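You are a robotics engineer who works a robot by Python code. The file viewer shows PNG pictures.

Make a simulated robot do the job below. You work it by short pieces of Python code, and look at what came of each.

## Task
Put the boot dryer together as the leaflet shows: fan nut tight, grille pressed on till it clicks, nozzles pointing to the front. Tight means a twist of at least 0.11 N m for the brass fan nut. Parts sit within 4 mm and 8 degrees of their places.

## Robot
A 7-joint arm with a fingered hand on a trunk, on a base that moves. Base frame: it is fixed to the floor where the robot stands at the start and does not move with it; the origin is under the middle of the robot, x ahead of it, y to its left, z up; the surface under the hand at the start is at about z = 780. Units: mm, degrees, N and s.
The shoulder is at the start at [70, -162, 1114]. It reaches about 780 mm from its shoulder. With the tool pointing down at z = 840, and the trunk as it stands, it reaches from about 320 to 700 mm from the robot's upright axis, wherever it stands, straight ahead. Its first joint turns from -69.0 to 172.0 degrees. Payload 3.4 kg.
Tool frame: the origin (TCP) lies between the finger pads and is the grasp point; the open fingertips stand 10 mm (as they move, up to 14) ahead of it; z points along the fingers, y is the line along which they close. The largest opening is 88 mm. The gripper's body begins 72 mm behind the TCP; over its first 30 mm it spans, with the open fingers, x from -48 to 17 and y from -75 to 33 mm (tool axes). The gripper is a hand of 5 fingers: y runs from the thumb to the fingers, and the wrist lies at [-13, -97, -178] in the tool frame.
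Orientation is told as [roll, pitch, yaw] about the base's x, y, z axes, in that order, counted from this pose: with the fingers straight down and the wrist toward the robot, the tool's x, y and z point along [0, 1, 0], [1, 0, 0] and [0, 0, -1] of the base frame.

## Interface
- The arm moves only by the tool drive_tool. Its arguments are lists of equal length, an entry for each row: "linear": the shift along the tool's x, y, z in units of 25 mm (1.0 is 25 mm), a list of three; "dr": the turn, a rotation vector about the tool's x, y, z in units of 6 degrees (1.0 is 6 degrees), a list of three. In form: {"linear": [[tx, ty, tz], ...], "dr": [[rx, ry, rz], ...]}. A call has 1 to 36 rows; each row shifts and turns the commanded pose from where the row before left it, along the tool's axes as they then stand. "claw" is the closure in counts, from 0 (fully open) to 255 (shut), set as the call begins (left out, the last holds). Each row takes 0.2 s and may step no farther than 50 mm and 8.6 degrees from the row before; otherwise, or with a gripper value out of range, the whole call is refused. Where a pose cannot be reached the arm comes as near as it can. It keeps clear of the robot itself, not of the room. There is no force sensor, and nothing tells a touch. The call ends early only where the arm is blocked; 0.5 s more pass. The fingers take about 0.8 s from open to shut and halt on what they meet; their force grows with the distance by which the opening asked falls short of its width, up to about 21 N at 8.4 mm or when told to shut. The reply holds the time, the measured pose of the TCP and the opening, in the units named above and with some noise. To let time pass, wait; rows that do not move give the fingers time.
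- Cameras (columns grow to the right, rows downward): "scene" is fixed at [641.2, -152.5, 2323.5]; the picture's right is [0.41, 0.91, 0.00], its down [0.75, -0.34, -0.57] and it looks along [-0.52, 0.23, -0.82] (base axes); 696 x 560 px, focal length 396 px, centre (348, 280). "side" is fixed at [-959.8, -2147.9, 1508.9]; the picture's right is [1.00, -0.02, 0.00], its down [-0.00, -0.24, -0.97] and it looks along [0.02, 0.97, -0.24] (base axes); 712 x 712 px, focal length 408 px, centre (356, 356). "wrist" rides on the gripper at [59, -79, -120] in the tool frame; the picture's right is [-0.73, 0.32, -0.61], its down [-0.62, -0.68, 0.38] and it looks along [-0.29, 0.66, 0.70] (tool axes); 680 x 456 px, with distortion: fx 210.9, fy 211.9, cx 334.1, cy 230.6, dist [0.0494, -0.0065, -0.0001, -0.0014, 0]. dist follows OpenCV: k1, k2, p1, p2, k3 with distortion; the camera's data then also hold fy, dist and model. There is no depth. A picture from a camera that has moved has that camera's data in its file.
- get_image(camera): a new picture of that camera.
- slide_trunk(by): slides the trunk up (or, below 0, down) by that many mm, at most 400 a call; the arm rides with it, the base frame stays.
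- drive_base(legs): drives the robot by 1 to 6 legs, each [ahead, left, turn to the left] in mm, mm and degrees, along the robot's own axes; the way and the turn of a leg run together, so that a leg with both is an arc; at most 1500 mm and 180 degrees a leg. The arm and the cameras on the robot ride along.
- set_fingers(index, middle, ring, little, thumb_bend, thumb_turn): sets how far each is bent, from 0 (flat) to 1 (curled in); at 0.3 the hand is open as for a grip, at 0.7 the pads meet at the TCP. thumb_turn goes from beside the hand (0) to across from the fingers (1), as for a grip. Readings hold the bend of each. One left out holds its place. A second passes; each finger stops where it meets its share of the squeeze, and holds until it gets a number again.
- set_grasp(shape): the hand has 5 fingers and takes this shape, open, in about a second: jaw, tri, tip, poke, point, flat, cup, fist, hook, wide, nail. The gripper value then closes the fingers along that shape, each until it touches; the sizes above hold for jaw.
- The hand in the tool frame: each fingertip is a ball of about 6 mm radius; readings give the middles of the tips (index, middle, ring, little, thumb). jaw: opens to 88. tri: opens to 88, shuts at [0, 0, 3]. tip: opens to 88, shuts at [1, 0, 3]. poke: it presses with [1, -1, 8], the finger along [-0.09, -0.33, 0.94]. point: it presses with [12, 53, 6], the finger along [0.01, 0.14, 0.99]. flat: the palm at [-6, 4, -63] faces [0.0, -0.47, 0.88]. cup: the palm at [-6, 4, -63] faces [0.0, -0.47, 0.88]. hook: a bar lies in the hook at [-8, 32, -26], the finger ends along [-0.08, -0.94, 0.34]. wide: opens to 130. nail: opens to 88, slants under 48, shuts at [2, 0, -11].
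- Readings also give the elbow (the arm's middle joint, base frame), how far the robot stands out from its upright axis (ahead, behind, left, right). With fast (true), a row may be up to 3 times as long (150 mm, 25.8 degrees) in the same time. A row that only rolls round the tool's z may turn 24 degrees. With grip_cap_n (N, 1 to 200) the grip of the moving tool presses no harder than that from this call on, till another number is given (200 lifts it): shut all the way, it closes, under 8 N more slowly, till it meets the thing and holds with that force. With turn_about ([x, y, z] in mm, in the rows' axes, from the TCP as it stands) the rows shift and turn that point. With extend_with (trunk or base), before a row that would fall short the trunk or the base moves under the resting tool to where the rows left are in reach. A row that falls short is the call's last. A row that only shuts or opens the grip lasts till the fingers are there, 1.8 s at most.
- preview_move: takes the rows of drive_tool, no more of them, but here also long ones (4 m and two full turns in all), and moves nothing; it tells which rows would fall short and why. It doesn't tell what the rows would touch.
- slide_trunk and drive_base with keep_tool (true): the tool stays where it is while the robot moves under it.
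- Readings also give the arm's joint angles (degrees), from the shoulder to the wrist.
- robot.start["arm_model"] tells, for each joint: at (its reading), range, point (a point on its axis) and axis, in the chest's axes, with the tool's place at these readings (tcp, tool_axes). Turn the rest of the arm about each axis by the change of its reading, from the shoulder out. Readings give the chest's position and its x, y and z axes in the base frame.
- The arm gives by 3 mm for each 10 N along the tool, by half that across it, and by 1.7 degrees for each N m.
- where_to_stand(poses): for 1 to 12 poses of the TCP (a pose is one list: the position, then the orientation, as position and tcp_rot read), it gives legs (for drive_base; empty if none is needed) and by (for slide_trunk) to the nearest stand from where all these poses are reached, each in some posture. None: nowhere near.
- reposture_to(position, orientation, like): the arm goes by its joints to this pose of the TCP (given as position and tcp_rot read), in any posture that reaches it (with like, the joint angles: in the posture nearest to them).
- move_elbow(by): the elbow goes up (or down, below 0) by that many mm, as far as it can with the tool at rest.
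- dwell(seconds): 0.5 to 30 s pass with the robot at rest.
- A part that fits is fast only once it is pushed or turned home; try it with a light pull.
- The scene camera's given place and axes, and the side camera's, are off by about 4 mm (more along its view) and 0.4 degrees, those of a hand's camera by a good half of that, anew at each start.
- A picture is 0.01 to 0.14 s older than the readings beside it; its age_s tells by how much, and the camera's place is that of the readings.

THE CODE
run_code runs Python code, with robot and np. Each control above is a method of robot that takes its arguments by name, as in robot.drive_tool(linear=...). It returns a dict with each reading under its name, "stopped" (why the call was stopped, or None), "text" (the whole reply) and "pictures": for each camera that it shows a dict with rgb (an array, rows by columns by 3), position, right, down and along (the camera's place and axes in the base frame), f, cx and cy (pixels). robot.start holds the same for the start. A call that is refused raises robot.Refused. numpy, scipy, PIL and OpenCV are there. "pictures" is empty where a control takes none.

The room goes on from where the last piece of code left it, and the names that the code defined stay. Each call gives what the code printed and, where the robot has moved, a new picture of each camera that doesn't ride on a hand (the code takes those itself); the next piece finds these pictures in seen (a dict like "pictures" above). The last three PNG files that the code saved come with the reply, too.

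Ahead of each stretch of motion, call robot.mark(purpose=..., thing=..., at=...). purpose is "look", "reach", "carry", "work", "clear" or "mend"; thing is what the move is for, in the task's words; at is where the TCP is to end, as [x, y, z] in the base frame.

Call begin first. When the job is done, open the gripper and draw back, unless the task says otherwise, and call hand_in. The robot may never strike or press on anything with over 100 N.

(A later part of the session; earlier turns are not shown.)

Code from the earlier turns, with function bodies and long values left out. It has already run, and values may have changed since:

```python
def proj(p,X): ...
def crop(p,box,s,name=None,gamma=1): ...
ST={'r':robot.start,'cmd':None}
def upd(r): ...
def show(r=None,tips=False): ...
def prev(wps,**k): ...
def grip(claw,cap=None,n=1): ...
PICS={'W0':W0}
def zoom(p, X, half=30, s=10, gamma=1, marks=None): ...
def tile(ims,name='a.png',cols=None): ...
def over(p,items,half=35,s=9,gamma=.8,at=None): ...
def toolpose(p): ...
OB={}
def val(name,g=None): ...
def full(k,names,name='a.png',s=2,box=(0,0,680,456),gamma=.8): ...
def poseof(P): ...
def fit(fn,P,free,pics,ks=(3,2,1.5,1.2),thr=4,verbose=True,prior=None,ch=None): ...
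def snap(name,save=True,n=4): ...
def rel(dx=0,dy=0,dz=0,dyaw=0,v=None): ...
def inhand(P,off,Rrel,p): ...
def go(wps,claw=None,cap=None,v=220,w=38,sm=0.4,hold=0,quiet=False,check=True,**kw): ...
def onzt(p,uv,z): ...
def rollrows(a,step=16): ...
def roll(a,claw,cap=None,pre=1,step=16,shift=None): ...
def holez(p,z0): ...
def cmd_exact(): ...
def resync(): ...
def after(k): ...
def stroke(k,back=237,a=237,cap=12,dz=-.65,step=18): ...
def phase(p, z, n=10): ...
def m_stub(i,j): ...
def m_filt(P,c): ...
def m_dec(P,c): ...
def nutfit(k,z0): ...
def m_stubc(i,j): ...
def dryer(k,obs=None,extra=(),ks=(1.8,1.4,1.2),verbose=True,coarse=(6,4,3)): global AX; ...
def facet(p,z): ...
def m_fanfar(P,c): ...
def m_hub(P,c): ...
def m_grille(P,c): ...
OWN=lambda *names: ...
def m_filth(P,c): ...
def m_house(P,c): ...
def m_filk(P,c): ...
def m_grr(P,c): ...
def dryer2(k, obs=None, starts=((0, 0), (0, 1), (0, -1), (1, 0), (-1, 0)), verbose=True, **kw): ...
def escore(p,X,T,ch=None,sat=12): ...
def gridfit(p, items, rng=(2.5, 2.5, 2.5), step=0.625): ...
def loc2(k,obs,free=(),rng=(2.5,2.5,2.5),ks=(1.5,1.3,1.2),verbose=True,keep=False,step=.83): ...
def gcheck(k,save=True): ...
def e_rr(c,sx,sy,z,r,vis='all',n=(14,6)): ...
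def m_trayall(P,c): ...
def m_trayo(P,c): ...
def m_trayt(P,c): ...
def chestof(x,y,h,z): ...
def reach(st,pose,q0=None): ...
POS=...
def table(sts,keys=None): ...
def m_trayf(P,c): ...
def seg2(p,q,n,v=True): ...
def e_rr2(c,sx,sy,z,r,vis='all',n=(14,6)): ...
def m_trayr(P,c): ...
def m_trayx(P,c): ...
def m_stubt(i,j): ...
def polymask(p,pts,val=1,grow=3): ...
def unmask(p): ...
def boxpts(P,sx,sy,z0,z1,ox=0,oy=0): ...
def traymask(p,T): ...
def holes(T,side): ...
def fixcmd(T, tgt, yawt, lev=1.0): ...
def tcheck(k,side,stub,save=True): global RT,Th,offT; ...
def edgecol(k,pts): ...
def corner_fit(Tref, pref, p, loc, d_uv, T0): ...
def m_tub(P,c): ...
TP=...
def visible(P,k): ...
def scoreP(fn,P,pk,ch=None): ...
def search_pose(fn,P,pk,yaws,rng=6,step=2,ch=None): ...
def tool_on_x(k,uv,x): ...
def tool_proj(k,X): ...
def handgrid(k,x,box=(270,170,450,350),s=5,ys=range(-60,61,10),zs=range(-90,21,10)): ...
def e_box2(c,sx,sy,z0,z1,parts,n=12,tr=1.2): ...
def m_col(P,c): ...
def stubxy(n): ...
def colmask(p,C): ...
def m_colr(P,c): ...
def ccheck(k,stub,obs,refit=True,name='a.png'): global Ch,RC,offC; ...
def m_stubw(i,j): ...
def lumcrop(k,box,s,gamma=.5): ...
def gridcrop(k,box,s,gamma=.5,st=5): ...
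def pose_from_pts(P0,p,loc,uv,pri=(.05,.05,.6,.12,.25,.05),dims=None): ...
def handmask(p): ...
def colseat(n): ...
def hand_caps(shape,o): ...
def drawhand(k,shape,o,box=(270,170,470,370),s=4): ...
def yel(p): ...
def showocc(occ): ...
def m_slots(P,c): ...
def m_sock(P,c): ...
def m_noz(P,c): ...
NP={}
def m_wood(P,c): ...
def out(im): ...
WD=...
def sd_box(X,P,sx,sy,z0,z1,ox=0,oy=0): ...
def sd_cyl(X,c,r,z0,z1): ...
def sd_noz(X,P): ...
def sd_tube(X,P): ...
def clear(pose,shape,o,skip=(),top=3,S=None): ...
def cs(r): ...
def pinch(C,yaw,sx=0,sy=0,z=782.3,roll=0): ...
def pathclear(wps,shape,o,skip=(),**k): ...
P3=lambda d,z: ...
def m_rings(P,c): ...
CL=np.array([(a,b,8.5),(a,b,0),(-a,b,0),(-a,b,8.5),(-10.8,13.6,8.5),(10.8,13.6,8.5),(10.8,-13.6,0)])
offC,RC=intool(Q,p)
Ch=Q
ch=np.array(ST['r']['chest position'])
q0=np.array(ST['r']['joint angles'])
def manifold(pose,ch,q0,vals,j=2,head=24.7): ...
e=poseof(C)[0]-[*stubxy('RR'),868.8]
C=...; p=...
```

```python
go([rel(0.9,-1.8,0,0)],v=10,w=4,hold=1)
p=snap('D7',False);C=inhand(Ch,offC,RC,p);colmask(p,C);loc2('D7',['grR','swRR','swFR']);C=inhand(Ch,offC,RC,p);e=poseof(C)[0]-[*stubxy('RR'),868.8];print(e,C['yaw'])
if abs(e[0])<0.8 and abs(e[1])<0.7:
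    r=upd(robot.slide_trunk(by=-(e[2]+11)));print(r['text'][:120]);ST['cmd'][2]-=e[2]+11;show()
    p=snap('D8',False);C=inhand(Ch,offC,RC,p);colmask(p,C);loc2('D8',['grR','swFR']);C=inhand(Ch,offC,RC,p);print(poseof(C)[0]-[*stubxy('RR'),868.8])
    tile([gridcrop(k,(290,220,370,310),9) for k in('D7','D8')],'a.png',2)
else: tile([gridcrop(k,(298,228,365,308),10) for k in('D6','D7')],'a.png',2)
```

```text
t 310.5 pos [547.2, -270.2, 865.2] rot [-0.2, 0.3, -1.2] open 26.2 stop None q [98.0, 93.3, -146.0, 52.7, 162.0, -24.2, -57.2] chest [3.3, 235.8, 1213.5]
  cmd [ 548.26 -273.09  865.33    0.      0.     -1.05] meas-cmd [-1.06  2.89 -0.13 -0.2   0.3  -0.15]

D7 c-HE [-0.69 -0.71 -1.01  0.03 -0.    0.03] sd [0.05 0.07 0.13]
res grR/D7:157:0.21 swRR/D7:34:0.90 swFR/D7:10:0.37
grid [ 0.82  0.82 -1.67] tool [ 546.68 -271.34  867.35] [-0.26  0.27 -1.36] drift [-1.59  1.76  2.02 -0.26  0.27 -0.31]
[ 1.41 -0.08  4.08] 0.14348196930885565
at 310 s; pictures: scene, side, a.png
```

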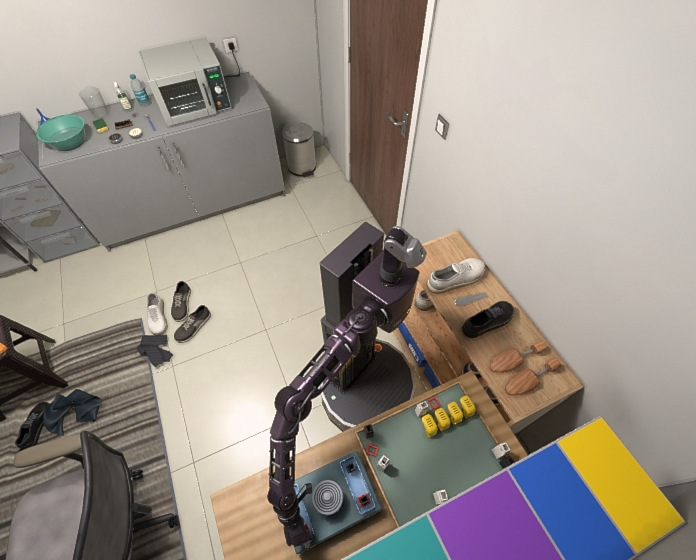

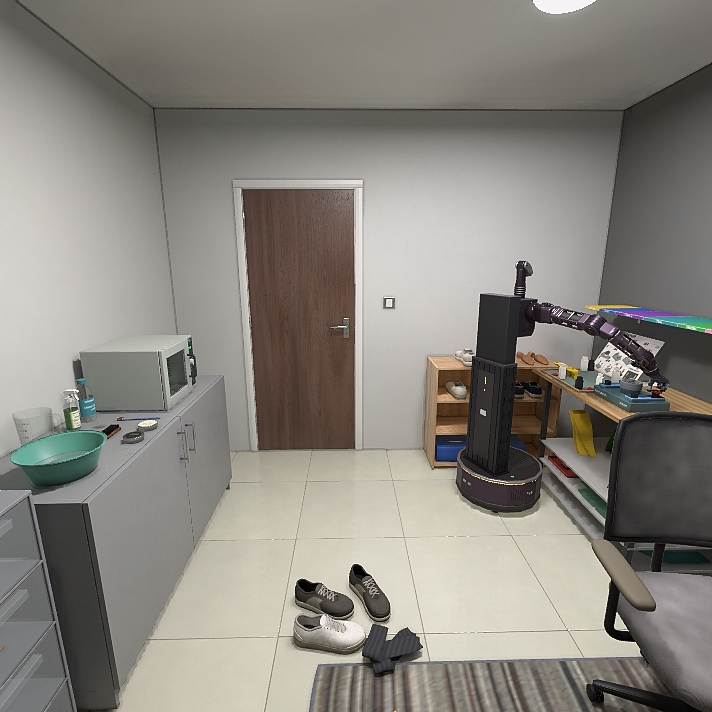

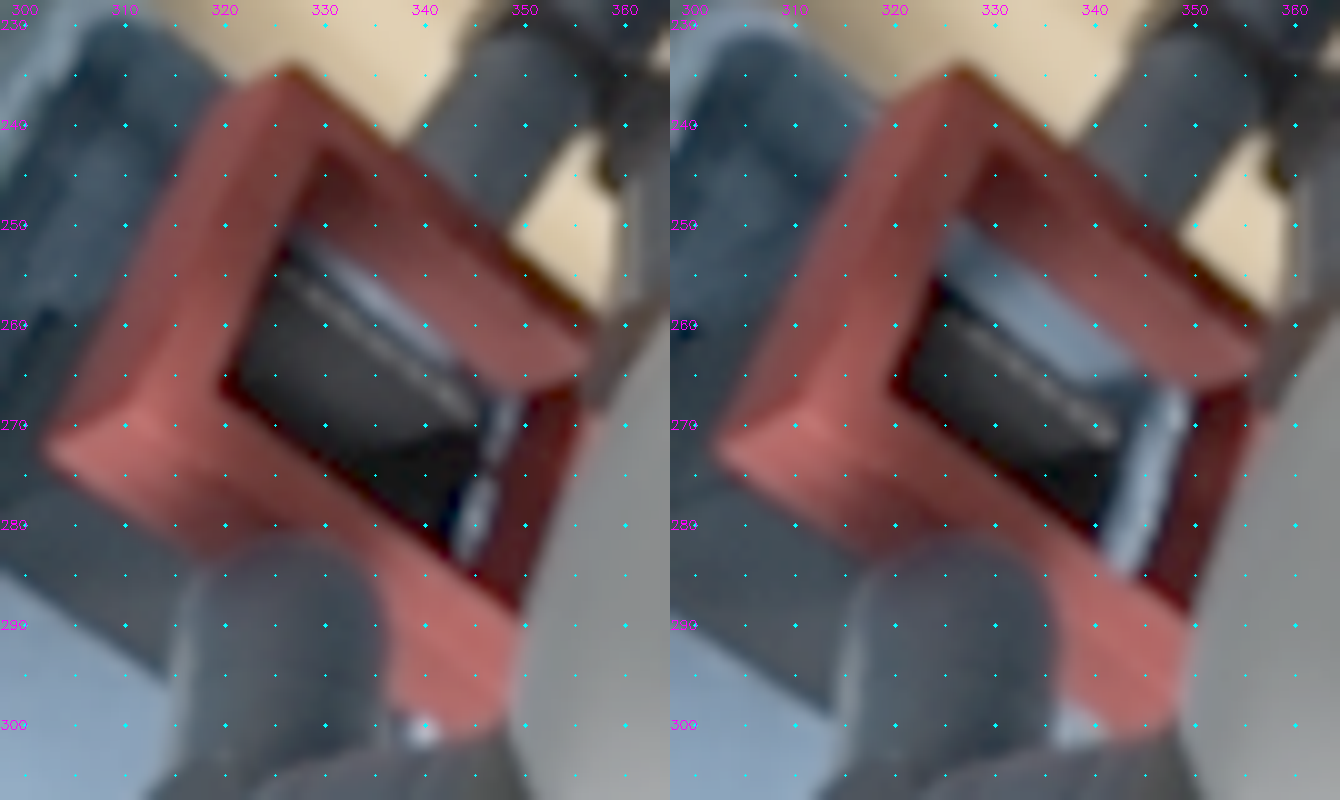

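```python
import inspect
robot.mark(purpose='carry',thing='red collar',at=[547,-273,850])
try:
    go([rel(-1.1,0.0,0)],hold=1)
except Exception as ex: print(ex)
k='D8';p=snap(k,False);C=inhand(Ch,offC,RC,p);colmask(p,C);loc2(k,['grR','swRR','swFR']);C=inhand(Ch,offC,RC,p);e=poseof(C)[0]-[*stubxy('RR'),868.8];print(e,C['yaw'],C.get('rx'),C.get('ry'))
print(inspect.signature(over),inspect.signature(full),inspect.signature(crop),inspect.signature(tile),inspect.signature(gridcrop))
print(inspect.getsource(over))
```

```text
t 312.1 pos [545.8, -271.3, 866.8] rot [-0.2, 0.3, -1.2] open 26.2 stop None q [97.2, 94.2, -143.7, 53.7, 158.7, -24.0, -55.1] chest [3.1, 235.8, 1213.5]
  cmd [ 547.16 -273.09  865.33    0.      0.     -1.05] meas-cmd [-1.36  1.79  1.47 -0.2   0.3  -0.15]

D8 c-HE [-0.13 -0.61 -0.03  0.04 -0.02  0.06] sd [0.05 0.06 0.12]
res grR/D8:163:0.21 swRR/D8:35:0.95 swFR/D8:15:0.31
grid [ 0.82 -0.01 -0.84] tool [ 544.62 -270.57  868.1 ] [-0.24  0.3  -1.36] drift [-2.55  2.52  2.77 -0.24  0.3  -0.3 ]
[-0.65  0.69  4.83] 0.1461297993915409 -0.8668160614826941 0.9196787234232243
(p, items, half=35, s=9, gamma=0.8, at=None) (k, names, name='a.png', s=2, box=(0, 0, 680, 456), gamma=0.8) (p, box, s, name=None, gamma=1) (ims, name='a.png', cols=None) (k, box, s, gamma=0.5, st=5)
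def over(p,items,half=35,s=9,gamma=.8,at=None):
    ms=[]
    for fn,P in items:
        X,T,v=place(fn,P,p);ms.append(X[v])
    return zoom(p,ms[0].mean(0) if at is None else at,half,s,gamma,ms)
at 312 s; pictures: scene, side
```

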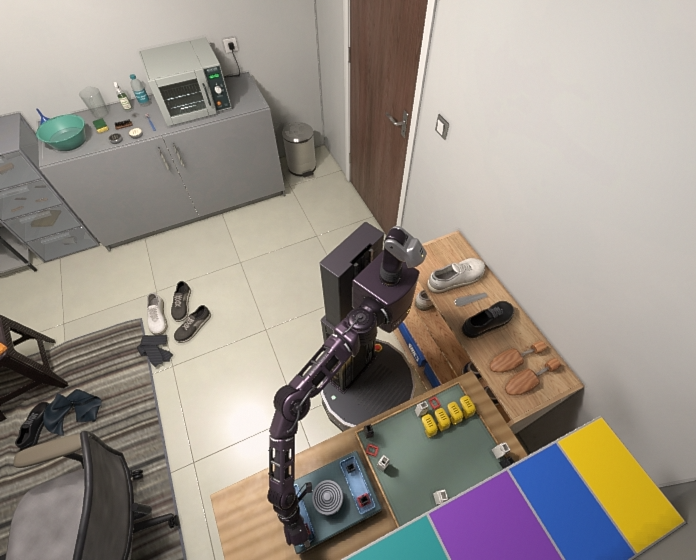

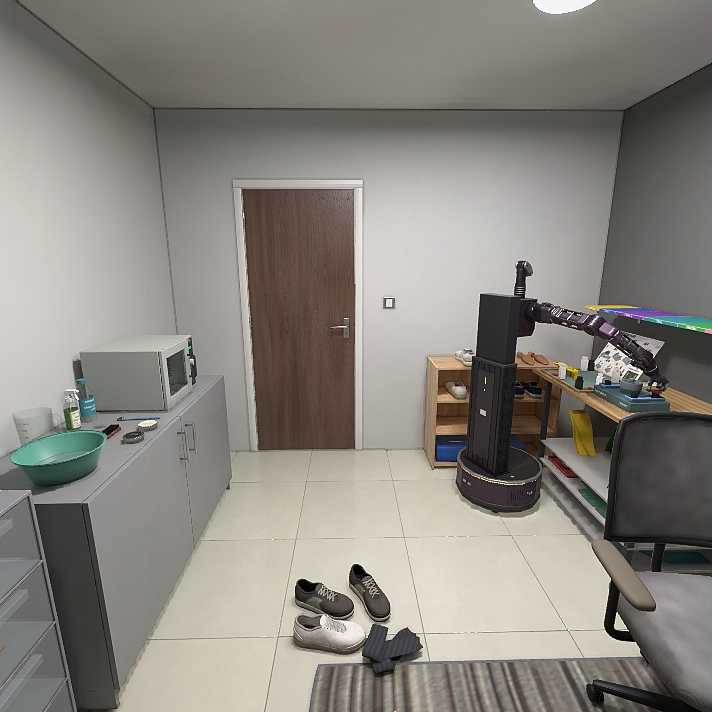

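```python
dz=e[2]+11
r=upd(robot.slide_trunk(by=-dz));ST['cmd'][2]-=dz;show(tips=True)
k='D9';p=snap(k,False);C=inhand(Ch,offC,RC,p);colmask(p,C);loc2(k,['grR','swRR','swFR']);C=inhand(Ch,offC,RC,p);e=poseof(C)[0]-[*stubxy('RR'),868.8];print(e,C['yaw'])
im=[zoom(PICS[kk],proj(PICS[kk],poseof(inhand(Ch,offC,RC,PICS[kk]))[0][None])[0],60,6,.8,[]) for kk in('D8','D9')]
tile(im,'a.png')
```

```text
t 313.1 pos [545.1, -269.4, 851.2] rot [-0.2, 0.3, -1.2] open 26.2 stop None q [97.0, 93.3, -145.5, 53.1, 163.1, -23.7, -58.0] chest [4.2, 236.1, 1200.0]
  cmd [ 547.16 -273.09  849.49    0.      0.     -1.05] meas-cmd [-2.06  3.69  1.71 -0.2   0.3  -0.15]
  tips [[2.2, 19.3, -9.6], [-7.1, -2.2, -47.7], [-20.5, -3.7, -52.4], [-30.4, -5.3, -58.1], [2.5, -21.0, -11.0]] bend [0.7, 1.0, 1.0, 1.0, 0.5, 1.0]

D9 c-HE [-0.58 -0.04 -0.72  0.06  0.04  0.07] sd [0.06 0.07 0.12]
res grR/D9:151:0.20 swRR/D9:27:0.38 swFR/D9:8:0.47
grid [-0.01  0.82 -0.84] tool [ 544.93 -270.49  852.29] [-0.24  0.25 -1.37] drift [-2.23  2.6   2.8  -0.24  0.25 -0.31]
[ -0.34   0.76 -10.98] 0.13788974478792201
at 313 s; pictures: scene, side, a.png
```

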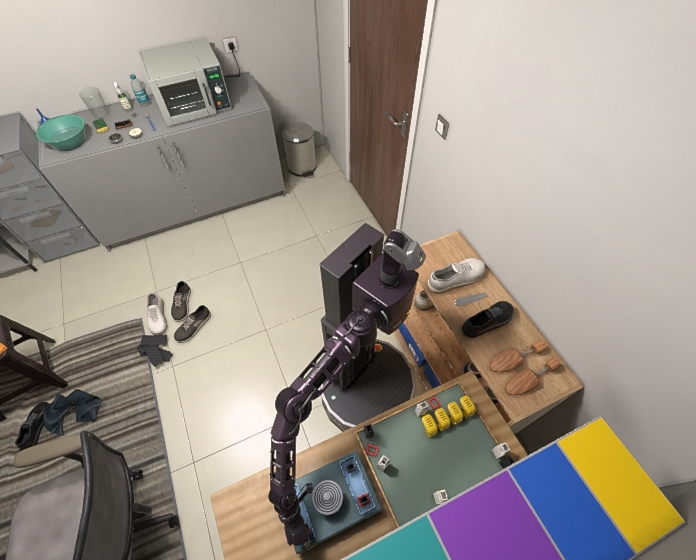

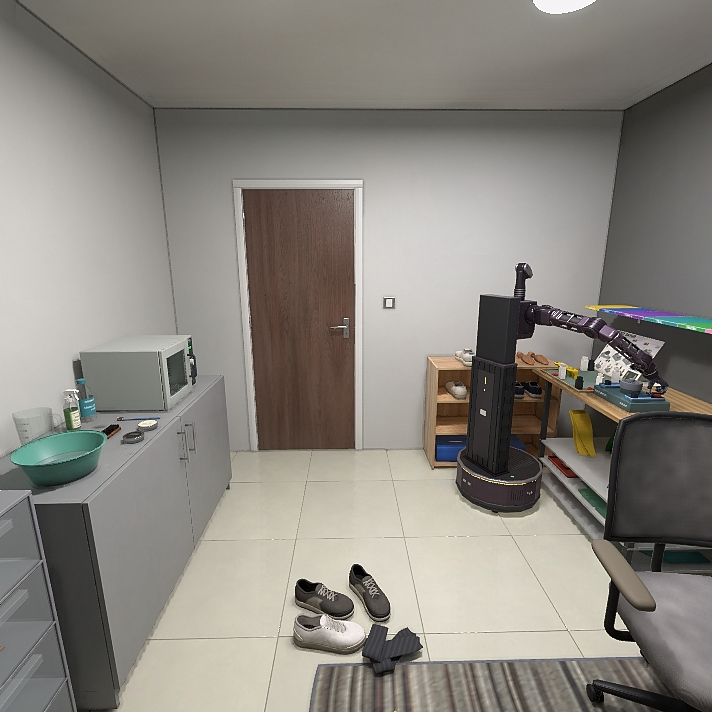

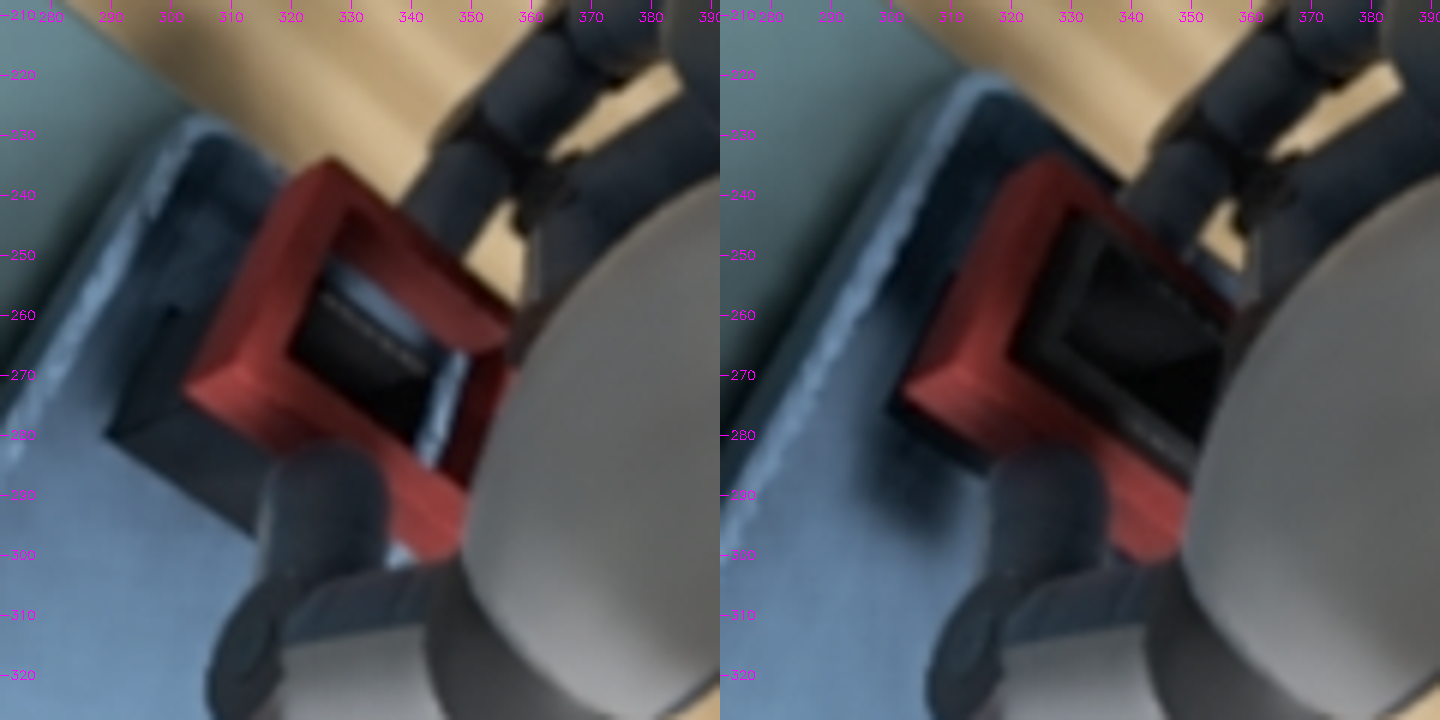

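```python
robot.mark(purpose='clear',thing='red collar',at=[547,-273,850])
grip(142,n=2)
k='D10';p=snap(k,False);unmask(p);loc2(k,['grR','swFR'])
im=[over(p,[(m_colr,colseat('RR'))],50,8),zoom(p,proj(p,np.array([[*stubxy('RR'),842]]))[0],50,8,.6,[])]
tile(im,'a.png')
print(POS)
```

```text
t 314.6 pos [545.1, -269.9, 851.1] rot [-0.2, 0.3, -1.2] open 39.8 stop None q [97.0, 93.3, -145.6, 53.0, 163.3, -23.8, -58.2] chest [4.4, 235.9, 1200.0]
  cmd [ 547.16 -273.09  849.49    0.      0.     -1.05] meas-cmd [-2.06  3.19  1.61 -0.2   0.3  -0.15]
  tips [[1.0, 25.6, -9.3], [-8.3, -3.4, -40.1], [-20.7, -6.5, -47.0], [-31.5, -6.4, -53.4], [0.7, -27.7, -11.0]] bend [0.6, 0.93, 0.96, 0.97, 0.39, 1.0]

D10 c-HE [-0.68 -0.09 -0.77  0.04  0.02  0.06] sd [0.06 0.08 0.14]
res grR/D10:149:0.21 swFR/D10:8:0.54
grid [-0.01  0.82 -0.84] tool [ 544.91 -271.09  852.23] [-0.26  0.24 -1.35] drift [-2.25  2.    2.74 -0.26  0.24 -0.3 ]
{'t1': (589, 261, 799, 90), 't1u': (589, 261, 935, 90), 't2': (575, 370, 799, 102), 't2u': (575, 370, 935, 102), 'TR': (520, -270, 847, 90), 'TRu': (520, -270, 935, 90), 'TL': (495, -60, 847, 90), 'cA': (411, 38, 785, -44), 'cB': (511, 198, 785, -37), 'cC': (352, 362, 785, 92), 'cD': (492, 415, 782, 102), 'FR': (440, -270, 850, 0), 'RR': (544, -270, 850, 0), 'FL': (440, -60, 850, 0), 'RL': (544, -60, 850, 0), 'RRu': (544, -270, 1060, 0), 'FRu': (440, -270, 1000, 0), 'FLu': (440, -60, 1000, 0), 'RLu': (544, -60, 1060, 0), 'W1': (363, 266, 850, 0), 'W2': (470, 51, 850, 27), 'W3': (641, 177, 850, 76), 'W4': (605, 449, 850, 90), 'K1': (350, 53, 835, 83.5), 'K2': (650, 450, 835, 90), 'N1': (425, 262, 835, 90), 'N4': (425, 429, 835, 90), 'N4z': (425, 429, 835, 0), 'RR9': (535, -270, 1040, 90), 'FR9': (430, -270, 970, 90), 'RL9': (535, -60, 1040, 90), 'FL9': (430, -60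, 970, 90), 'TRm': (492, -270, 847, -90), 'TRmu': (492, -270, 935, -90), 'TR0': (492, -270, 847, 90), 'cDd': (495, 410, 797, 102), 'W1b': (363, 267, 850, 86.5), 'W3b': (641, 177, 850, -14), 'K1b': (350, 53, 835, -6.5), 'FRc': (440, -270, 852, 0), 'RRc': (544, -270, 852, 0), 'RRt': (544, -270, 910, 0), 'RRk': (544, -270, 1000, 0)}
at 315 s; pictures: scene, side, a.png
```

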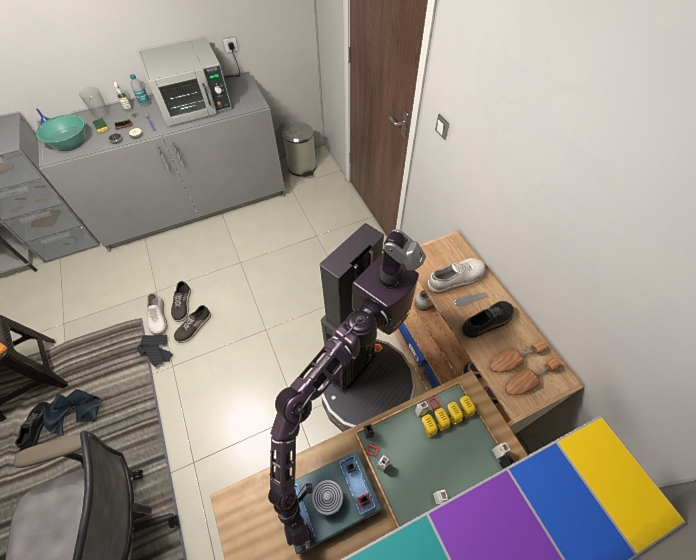

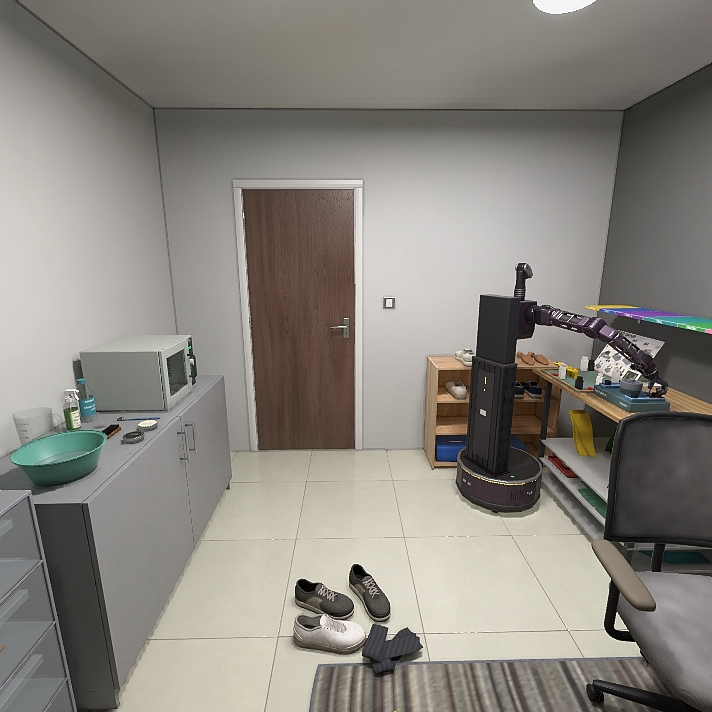

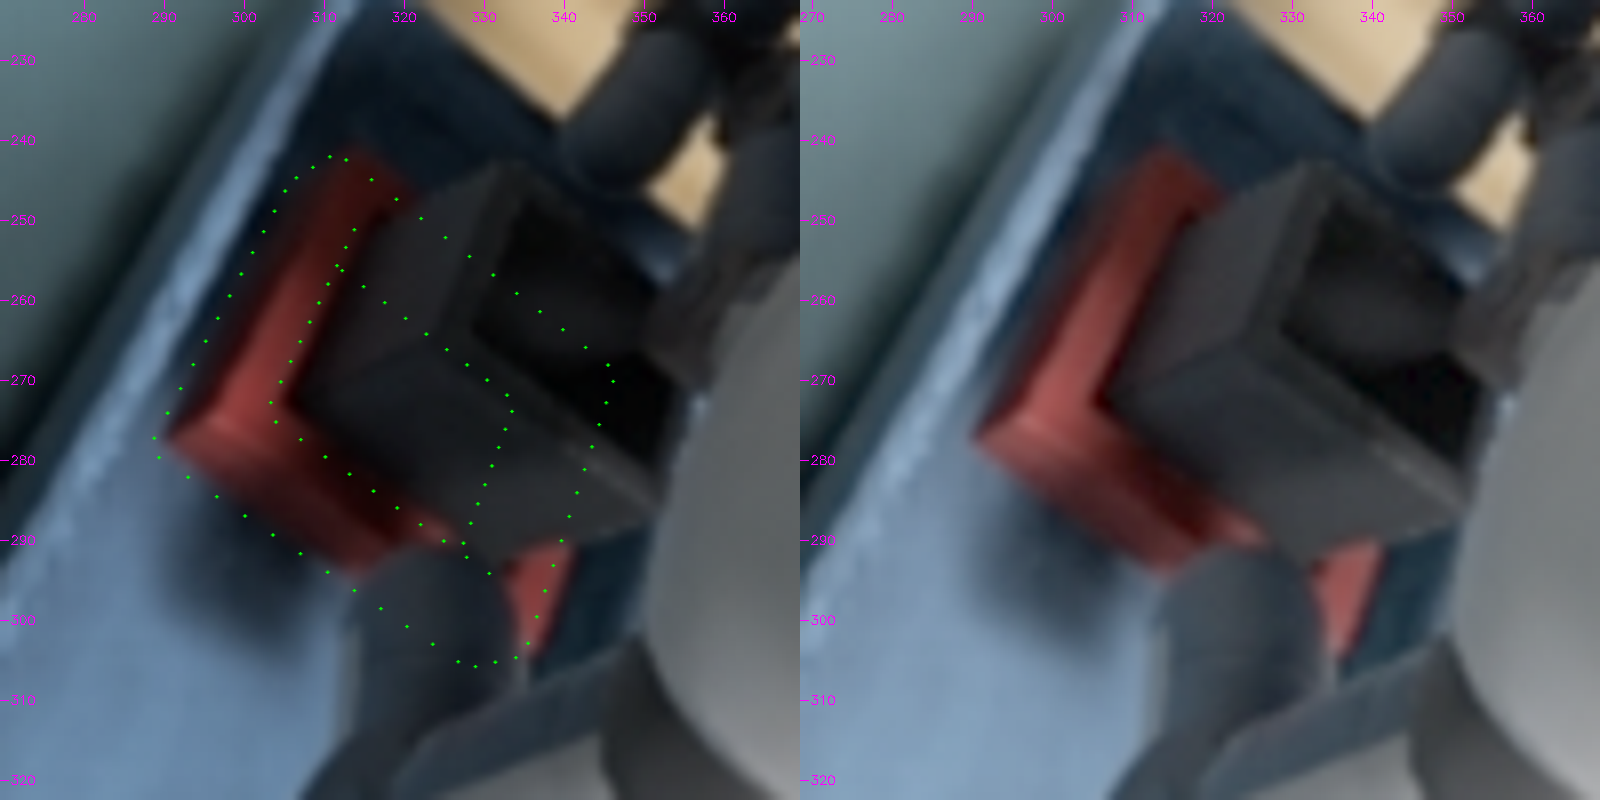

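```python
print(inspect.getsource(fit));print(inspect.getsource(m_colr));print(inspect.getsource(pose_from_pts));print(CL if 'CL' in globals() else None)
print(val('cB'),val('cA'),val('cC'))
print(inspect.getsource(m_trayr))
print(TP);print(NP);print(WD)
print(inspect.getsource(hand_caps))
```

```text
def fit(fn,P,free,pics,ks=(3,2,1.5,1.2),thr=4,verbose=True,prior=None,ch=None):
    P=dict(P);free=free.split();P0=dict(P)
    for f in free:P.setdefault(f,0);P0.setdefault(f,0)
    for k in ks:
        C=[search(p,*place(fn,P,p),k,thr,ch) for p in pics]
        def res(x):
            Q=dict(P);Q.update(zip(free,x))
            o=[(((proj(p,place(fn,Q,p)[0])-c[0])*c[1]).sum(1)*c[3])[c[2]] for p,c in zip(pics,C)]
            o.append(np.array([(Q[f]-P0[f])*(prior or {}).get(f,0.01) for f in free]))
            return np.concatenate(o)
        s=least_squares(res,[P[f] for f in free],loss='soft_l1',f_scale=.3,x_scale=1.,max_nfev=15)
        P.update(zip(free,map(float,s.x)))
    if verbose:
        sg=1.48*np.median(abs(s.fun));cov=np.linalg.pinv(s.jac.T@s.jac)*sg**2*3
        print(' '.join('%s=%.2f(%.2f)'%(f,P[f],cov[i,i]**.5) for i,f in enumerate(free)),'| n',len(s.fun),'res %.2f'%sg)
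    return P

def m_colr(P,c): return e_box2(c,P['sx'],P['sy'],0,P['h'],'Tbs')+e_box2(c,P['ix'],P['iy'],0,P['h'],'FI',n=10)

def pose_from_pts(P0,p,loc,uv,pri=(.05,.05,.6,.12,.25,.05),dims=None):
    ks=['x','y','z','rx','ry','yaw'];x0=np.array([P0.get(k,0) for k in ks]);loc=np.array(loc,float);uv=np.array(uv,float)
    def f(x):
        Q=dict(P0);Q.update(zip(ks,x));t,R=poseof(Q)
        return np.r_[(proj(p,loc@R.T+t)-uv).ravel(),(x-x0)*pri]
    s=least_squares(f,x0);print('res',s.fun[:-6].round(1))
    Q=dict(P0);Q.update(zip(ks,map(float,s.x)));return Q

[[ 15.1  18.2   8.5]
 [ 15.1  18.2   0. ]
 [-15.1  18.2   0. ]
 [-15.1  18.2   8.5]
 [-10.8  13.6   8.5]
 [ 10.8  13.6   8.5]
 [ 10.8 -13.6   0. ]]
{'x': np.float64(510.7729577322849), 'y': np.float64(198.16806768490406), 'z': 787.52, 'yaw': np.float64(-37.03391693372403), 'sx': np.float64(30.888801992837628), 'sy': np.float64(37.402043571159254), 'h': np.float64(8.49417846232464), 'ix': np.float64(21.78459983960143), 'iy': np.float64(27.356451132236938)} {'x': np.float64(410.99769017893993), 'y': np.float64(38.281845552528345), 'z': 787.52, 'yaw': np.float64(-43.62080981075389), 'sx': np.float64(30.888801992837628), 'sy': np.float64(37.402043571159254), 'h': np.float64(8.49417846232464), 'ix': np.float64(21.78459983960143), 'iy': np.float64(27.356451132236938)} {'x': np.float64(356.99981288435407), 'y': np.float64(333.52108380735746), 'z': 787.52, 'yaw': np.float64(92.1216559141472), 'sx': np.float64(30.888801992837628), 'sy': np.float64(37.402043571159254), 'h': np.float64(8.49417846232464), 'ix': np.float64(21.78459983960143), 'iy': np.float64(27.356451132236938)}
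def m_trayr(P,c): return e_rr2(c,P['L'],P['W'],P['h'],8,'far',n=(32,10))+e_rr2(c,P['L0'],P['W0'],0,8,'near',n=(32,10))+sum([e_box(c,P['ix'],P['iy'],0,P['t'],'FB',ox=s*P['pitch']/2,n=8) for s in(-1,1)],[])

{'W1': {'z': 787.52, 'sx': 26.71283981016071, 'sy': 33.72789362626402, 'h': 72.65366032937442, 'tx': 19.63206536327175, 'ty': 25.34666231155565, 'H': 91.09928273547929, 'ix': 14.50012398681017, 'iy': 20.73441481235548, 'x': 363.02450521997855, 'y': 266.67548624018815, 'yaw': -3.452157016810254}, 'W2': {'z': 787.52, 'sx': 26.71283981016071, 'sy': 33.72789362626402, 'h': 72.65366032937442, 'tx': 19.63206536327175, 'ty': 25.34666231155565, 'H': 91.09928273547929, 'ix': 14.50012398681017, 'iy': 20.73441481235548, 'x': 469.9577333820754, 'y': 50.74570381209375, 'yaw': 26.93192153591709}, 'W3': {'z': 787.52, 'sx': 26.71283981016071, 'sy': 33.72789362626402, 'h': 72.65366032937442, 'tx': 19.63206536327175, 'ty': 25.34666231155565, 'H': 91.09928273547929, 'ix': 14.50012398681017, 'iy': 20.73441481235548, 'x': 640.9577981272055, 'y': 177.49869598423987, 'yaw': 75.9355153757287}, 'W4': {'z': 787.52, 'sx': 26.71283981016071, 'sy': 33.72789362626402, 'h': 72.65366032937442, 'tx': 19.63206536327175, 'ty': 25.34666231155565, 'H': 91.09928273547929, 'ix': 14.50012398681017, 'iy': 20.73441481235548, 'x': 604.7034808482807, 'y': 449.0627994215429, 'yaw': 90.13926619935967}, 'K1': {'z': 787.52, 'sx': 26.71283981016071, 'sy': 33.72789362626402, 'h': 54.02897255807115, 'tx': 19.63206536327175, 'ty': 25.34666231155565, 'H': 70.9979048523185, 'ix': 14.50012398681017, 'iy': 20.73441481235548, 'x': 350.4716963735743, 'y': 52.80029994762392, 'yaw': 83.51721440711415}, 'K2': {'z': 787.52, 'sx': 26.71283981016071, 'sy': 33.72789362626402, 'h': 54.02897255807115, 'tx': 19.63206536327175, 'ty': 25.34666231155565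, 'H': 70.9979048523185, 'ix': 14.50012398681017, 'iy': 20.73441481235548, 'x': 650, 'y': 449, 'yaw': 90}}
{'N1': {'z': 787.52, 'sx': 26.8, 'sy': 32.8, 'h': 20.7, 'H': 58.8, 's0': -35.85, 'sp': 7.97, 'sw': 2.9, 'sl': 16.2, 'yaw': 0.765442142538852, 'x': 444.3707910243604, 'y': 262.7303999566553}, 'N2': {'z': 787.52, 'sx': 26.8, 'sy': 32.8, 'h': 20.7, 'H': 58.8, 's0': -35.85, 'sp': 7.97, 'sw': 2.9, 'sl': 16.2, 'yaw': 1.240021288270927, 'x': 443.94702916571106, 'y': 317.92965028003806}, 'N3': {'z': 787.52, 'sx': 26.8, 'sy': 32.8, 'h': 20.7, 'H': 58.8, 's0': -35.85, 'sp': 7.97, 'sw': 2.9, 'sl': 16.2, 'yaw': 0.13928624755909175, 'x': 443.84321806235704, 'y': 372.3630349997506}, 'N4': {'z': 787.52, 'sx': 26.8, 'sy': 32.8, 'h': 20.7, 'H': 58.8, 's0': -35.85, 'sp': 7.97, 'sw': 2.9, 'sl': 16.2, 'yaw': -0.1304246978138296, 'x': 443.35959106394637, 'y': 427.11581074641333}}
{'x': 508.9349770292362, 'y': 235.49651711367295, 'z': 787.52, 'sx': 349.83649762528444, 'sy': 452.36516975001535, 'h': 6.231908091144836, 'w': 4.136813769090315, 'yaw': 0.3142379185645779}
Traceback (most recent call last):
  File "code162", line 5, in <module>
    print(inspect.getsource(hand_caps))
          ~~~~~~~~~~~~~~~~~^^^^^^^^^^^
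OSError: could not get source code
at 315 s; pictures: none, as the robot has not moved
```

```python
p=PICS['D10']
Q=pose_from_pts(colseat('RR'),p,[[-15.1,18.2,8.5],[-15.1,18.2,0],[15.1,18.2,8.5],[-10.8,13.6,8.5],[10.8,13.6,8.5]],[[296.5,275.6],[290.3,277.3],[313.5,240.7],[305.3,272.6],[317.3,249]],pri=(.5,.5,.05,2,2,.2))
print(Q,stubxy('RR'))
# stub check
S_=dict(x=stubxy('RR')[0],y=stubxy('RR')[1],z=835.8,yaw=0)
pts=np.array([[S_['x']+a*9.7,S_['y']+b*12.7,z] for a in(-1,1) for b in(-1,1) for z in(868.8,847)])
ms=[proj(p,pts),proj(p,boxpts(Q,30.2,36.4,0,8.5))]
tile([zoom(p,[320,270],45,10,.55,ms)],'a.png')
```

```text
res [ 0.3 -0.8  0.3  0.4  0.5  0.1 -0.4  0.5 -0.7 -0.2]
{'x': 543.7622105208656, 'y': -269.5433327992821, 'z': 841.5016802316554, 'yaw': -0.10936536567010534, 'sx': np.float64(30.888801992837628), 'sy': np.float64(37.402043571159254), 'h': np.float64(8.49417846232464), 'ix': np.float64(21.78459983960143), 'iy': np.float64(27.356451132236938), 'rx': 0.005588081844121128, 'ry': -0.029966271356322436} [ 544.06 -269.75]
Traceback (most recent call last):
  File "code163", line 8, in <module>
    tile([zoom(p,[320,270],45,10,.55,ms)],'a.png')
          ~~~~^^^^^^^^^^^^^^^^^^^^^^^^^^
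  File "code8", line 13, in zoom
    q=(proj(p,np.array(m).reshape(-1,3))-[u-half,v-half]+.5)*s
              ~~~~~~~~~~~~~~~~~~~^^^^^^
ValueError: cannot reshape array of size 16 into shape (3)
at 315 s; pictures: none, as the robot has not moved
```

```python
ms=[pts,boxpts(Q,30.2,36.4,0,8.5)]
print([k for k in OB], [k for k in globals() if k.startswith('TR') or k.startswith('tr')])
print(val('t1') if 't1' in OB else None)
print(list(PICS)[-40:])
tile([zoom(p,[320,270],45,10,.55,ms),zoom(p,[280,290],90,5,.6,[])],'a.png')
```

```text
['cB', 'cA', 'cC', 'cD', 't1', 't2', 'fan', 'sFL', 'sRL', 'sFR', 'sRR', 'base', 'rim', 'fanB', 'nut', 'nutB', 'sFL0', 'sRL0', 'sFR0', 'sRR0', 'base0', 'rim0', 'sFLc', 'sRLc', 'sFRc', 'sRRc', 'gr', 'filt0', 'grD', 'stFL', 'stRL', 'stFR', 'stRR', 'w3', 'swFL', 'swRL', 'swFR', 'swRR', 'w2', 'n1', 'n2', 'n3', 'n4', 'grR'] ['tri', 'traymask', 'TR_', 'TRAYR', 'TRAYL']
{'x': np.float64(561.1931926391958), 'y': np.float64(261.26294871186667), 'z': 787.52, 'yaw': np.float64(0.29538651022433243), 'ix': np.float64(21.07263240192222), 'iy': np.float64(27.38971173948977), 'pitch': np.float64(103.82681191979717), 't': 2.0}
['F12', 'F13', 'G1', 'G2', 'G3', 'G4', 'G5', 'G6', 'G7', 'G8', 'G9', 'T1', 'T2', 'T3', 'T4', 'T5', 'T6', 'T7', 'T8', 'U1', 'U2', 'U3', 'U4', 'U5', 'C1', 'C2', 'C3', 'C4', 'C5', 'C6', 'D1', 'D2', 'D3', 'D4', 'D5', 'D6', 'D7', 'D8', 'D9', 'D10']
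at 315 s; pictures: a.png
```

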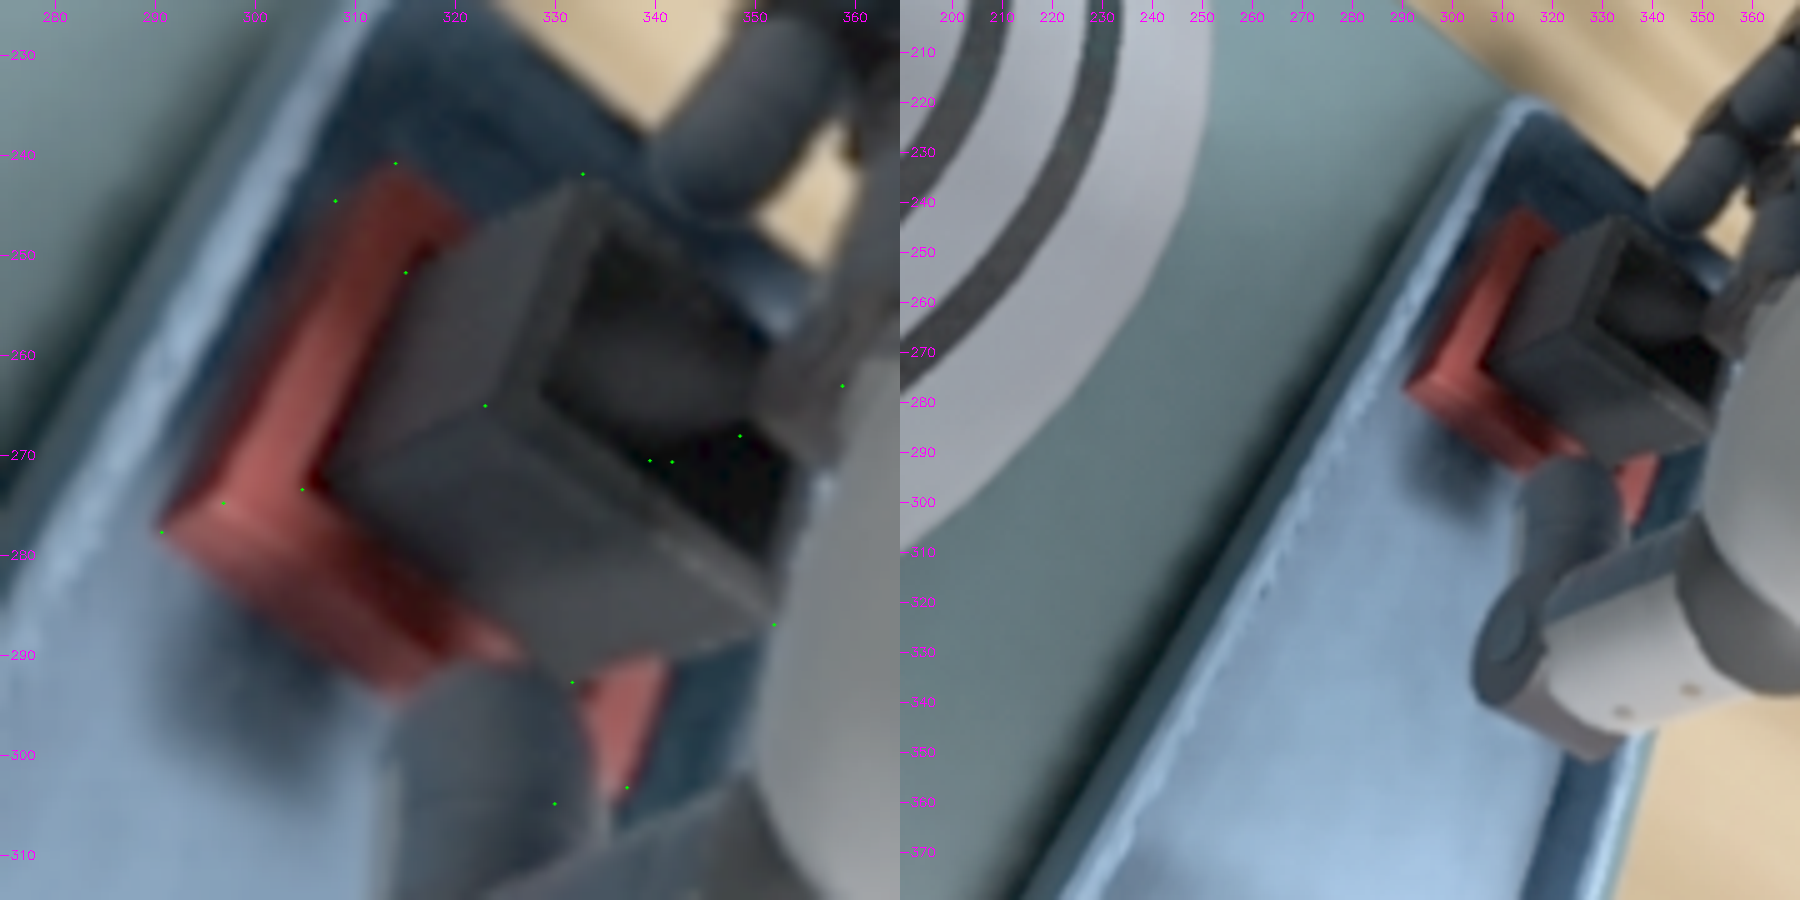

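```python
ims=[]
for kk,n in(('D8','RR'),('D10','FR'),('D6','RR'),('D6','FR'),('D5','RL'),('D5','FL')):
    p=PICS[kk];x,y=stubxy(n)
    pts=np.array([[x+a*9.7,y+b*12.7,z] for a,b in((-1,1),(-1,-1),(1,1)) for z in(868.8,835.8,838.8,841.8)])
    u=proj(p,np.array([[x-9.7,y+12.7,845]]))[0];print(kk,n,u,toolpose(p)[0])
    if 0<u[0]<680 and 0<u[1]<456: ims.append(zoom(p,u,30,10,.55,[pts]))
tile(ims,'a.png',3)
```

```text
D8 RR [292.99 279.14] [ 544.62 -270.57  868.1 ]
D10 FR [182.01 524.  ] [ 544.91 -271.09  852.23]
D6 RR [295.11 278.89] [ 544.61 -269.99  865.78]
D6 FR [180.8  504.39] [ 544.61 -269.99  865.78]
D5 RL [-124.11   -2.66] [ 544.6  -270.53  865.62]
D5 FL [-10000. -10000.] [ 544.6  -270.53  865.62]
at 315 s; pictures: a.png
```

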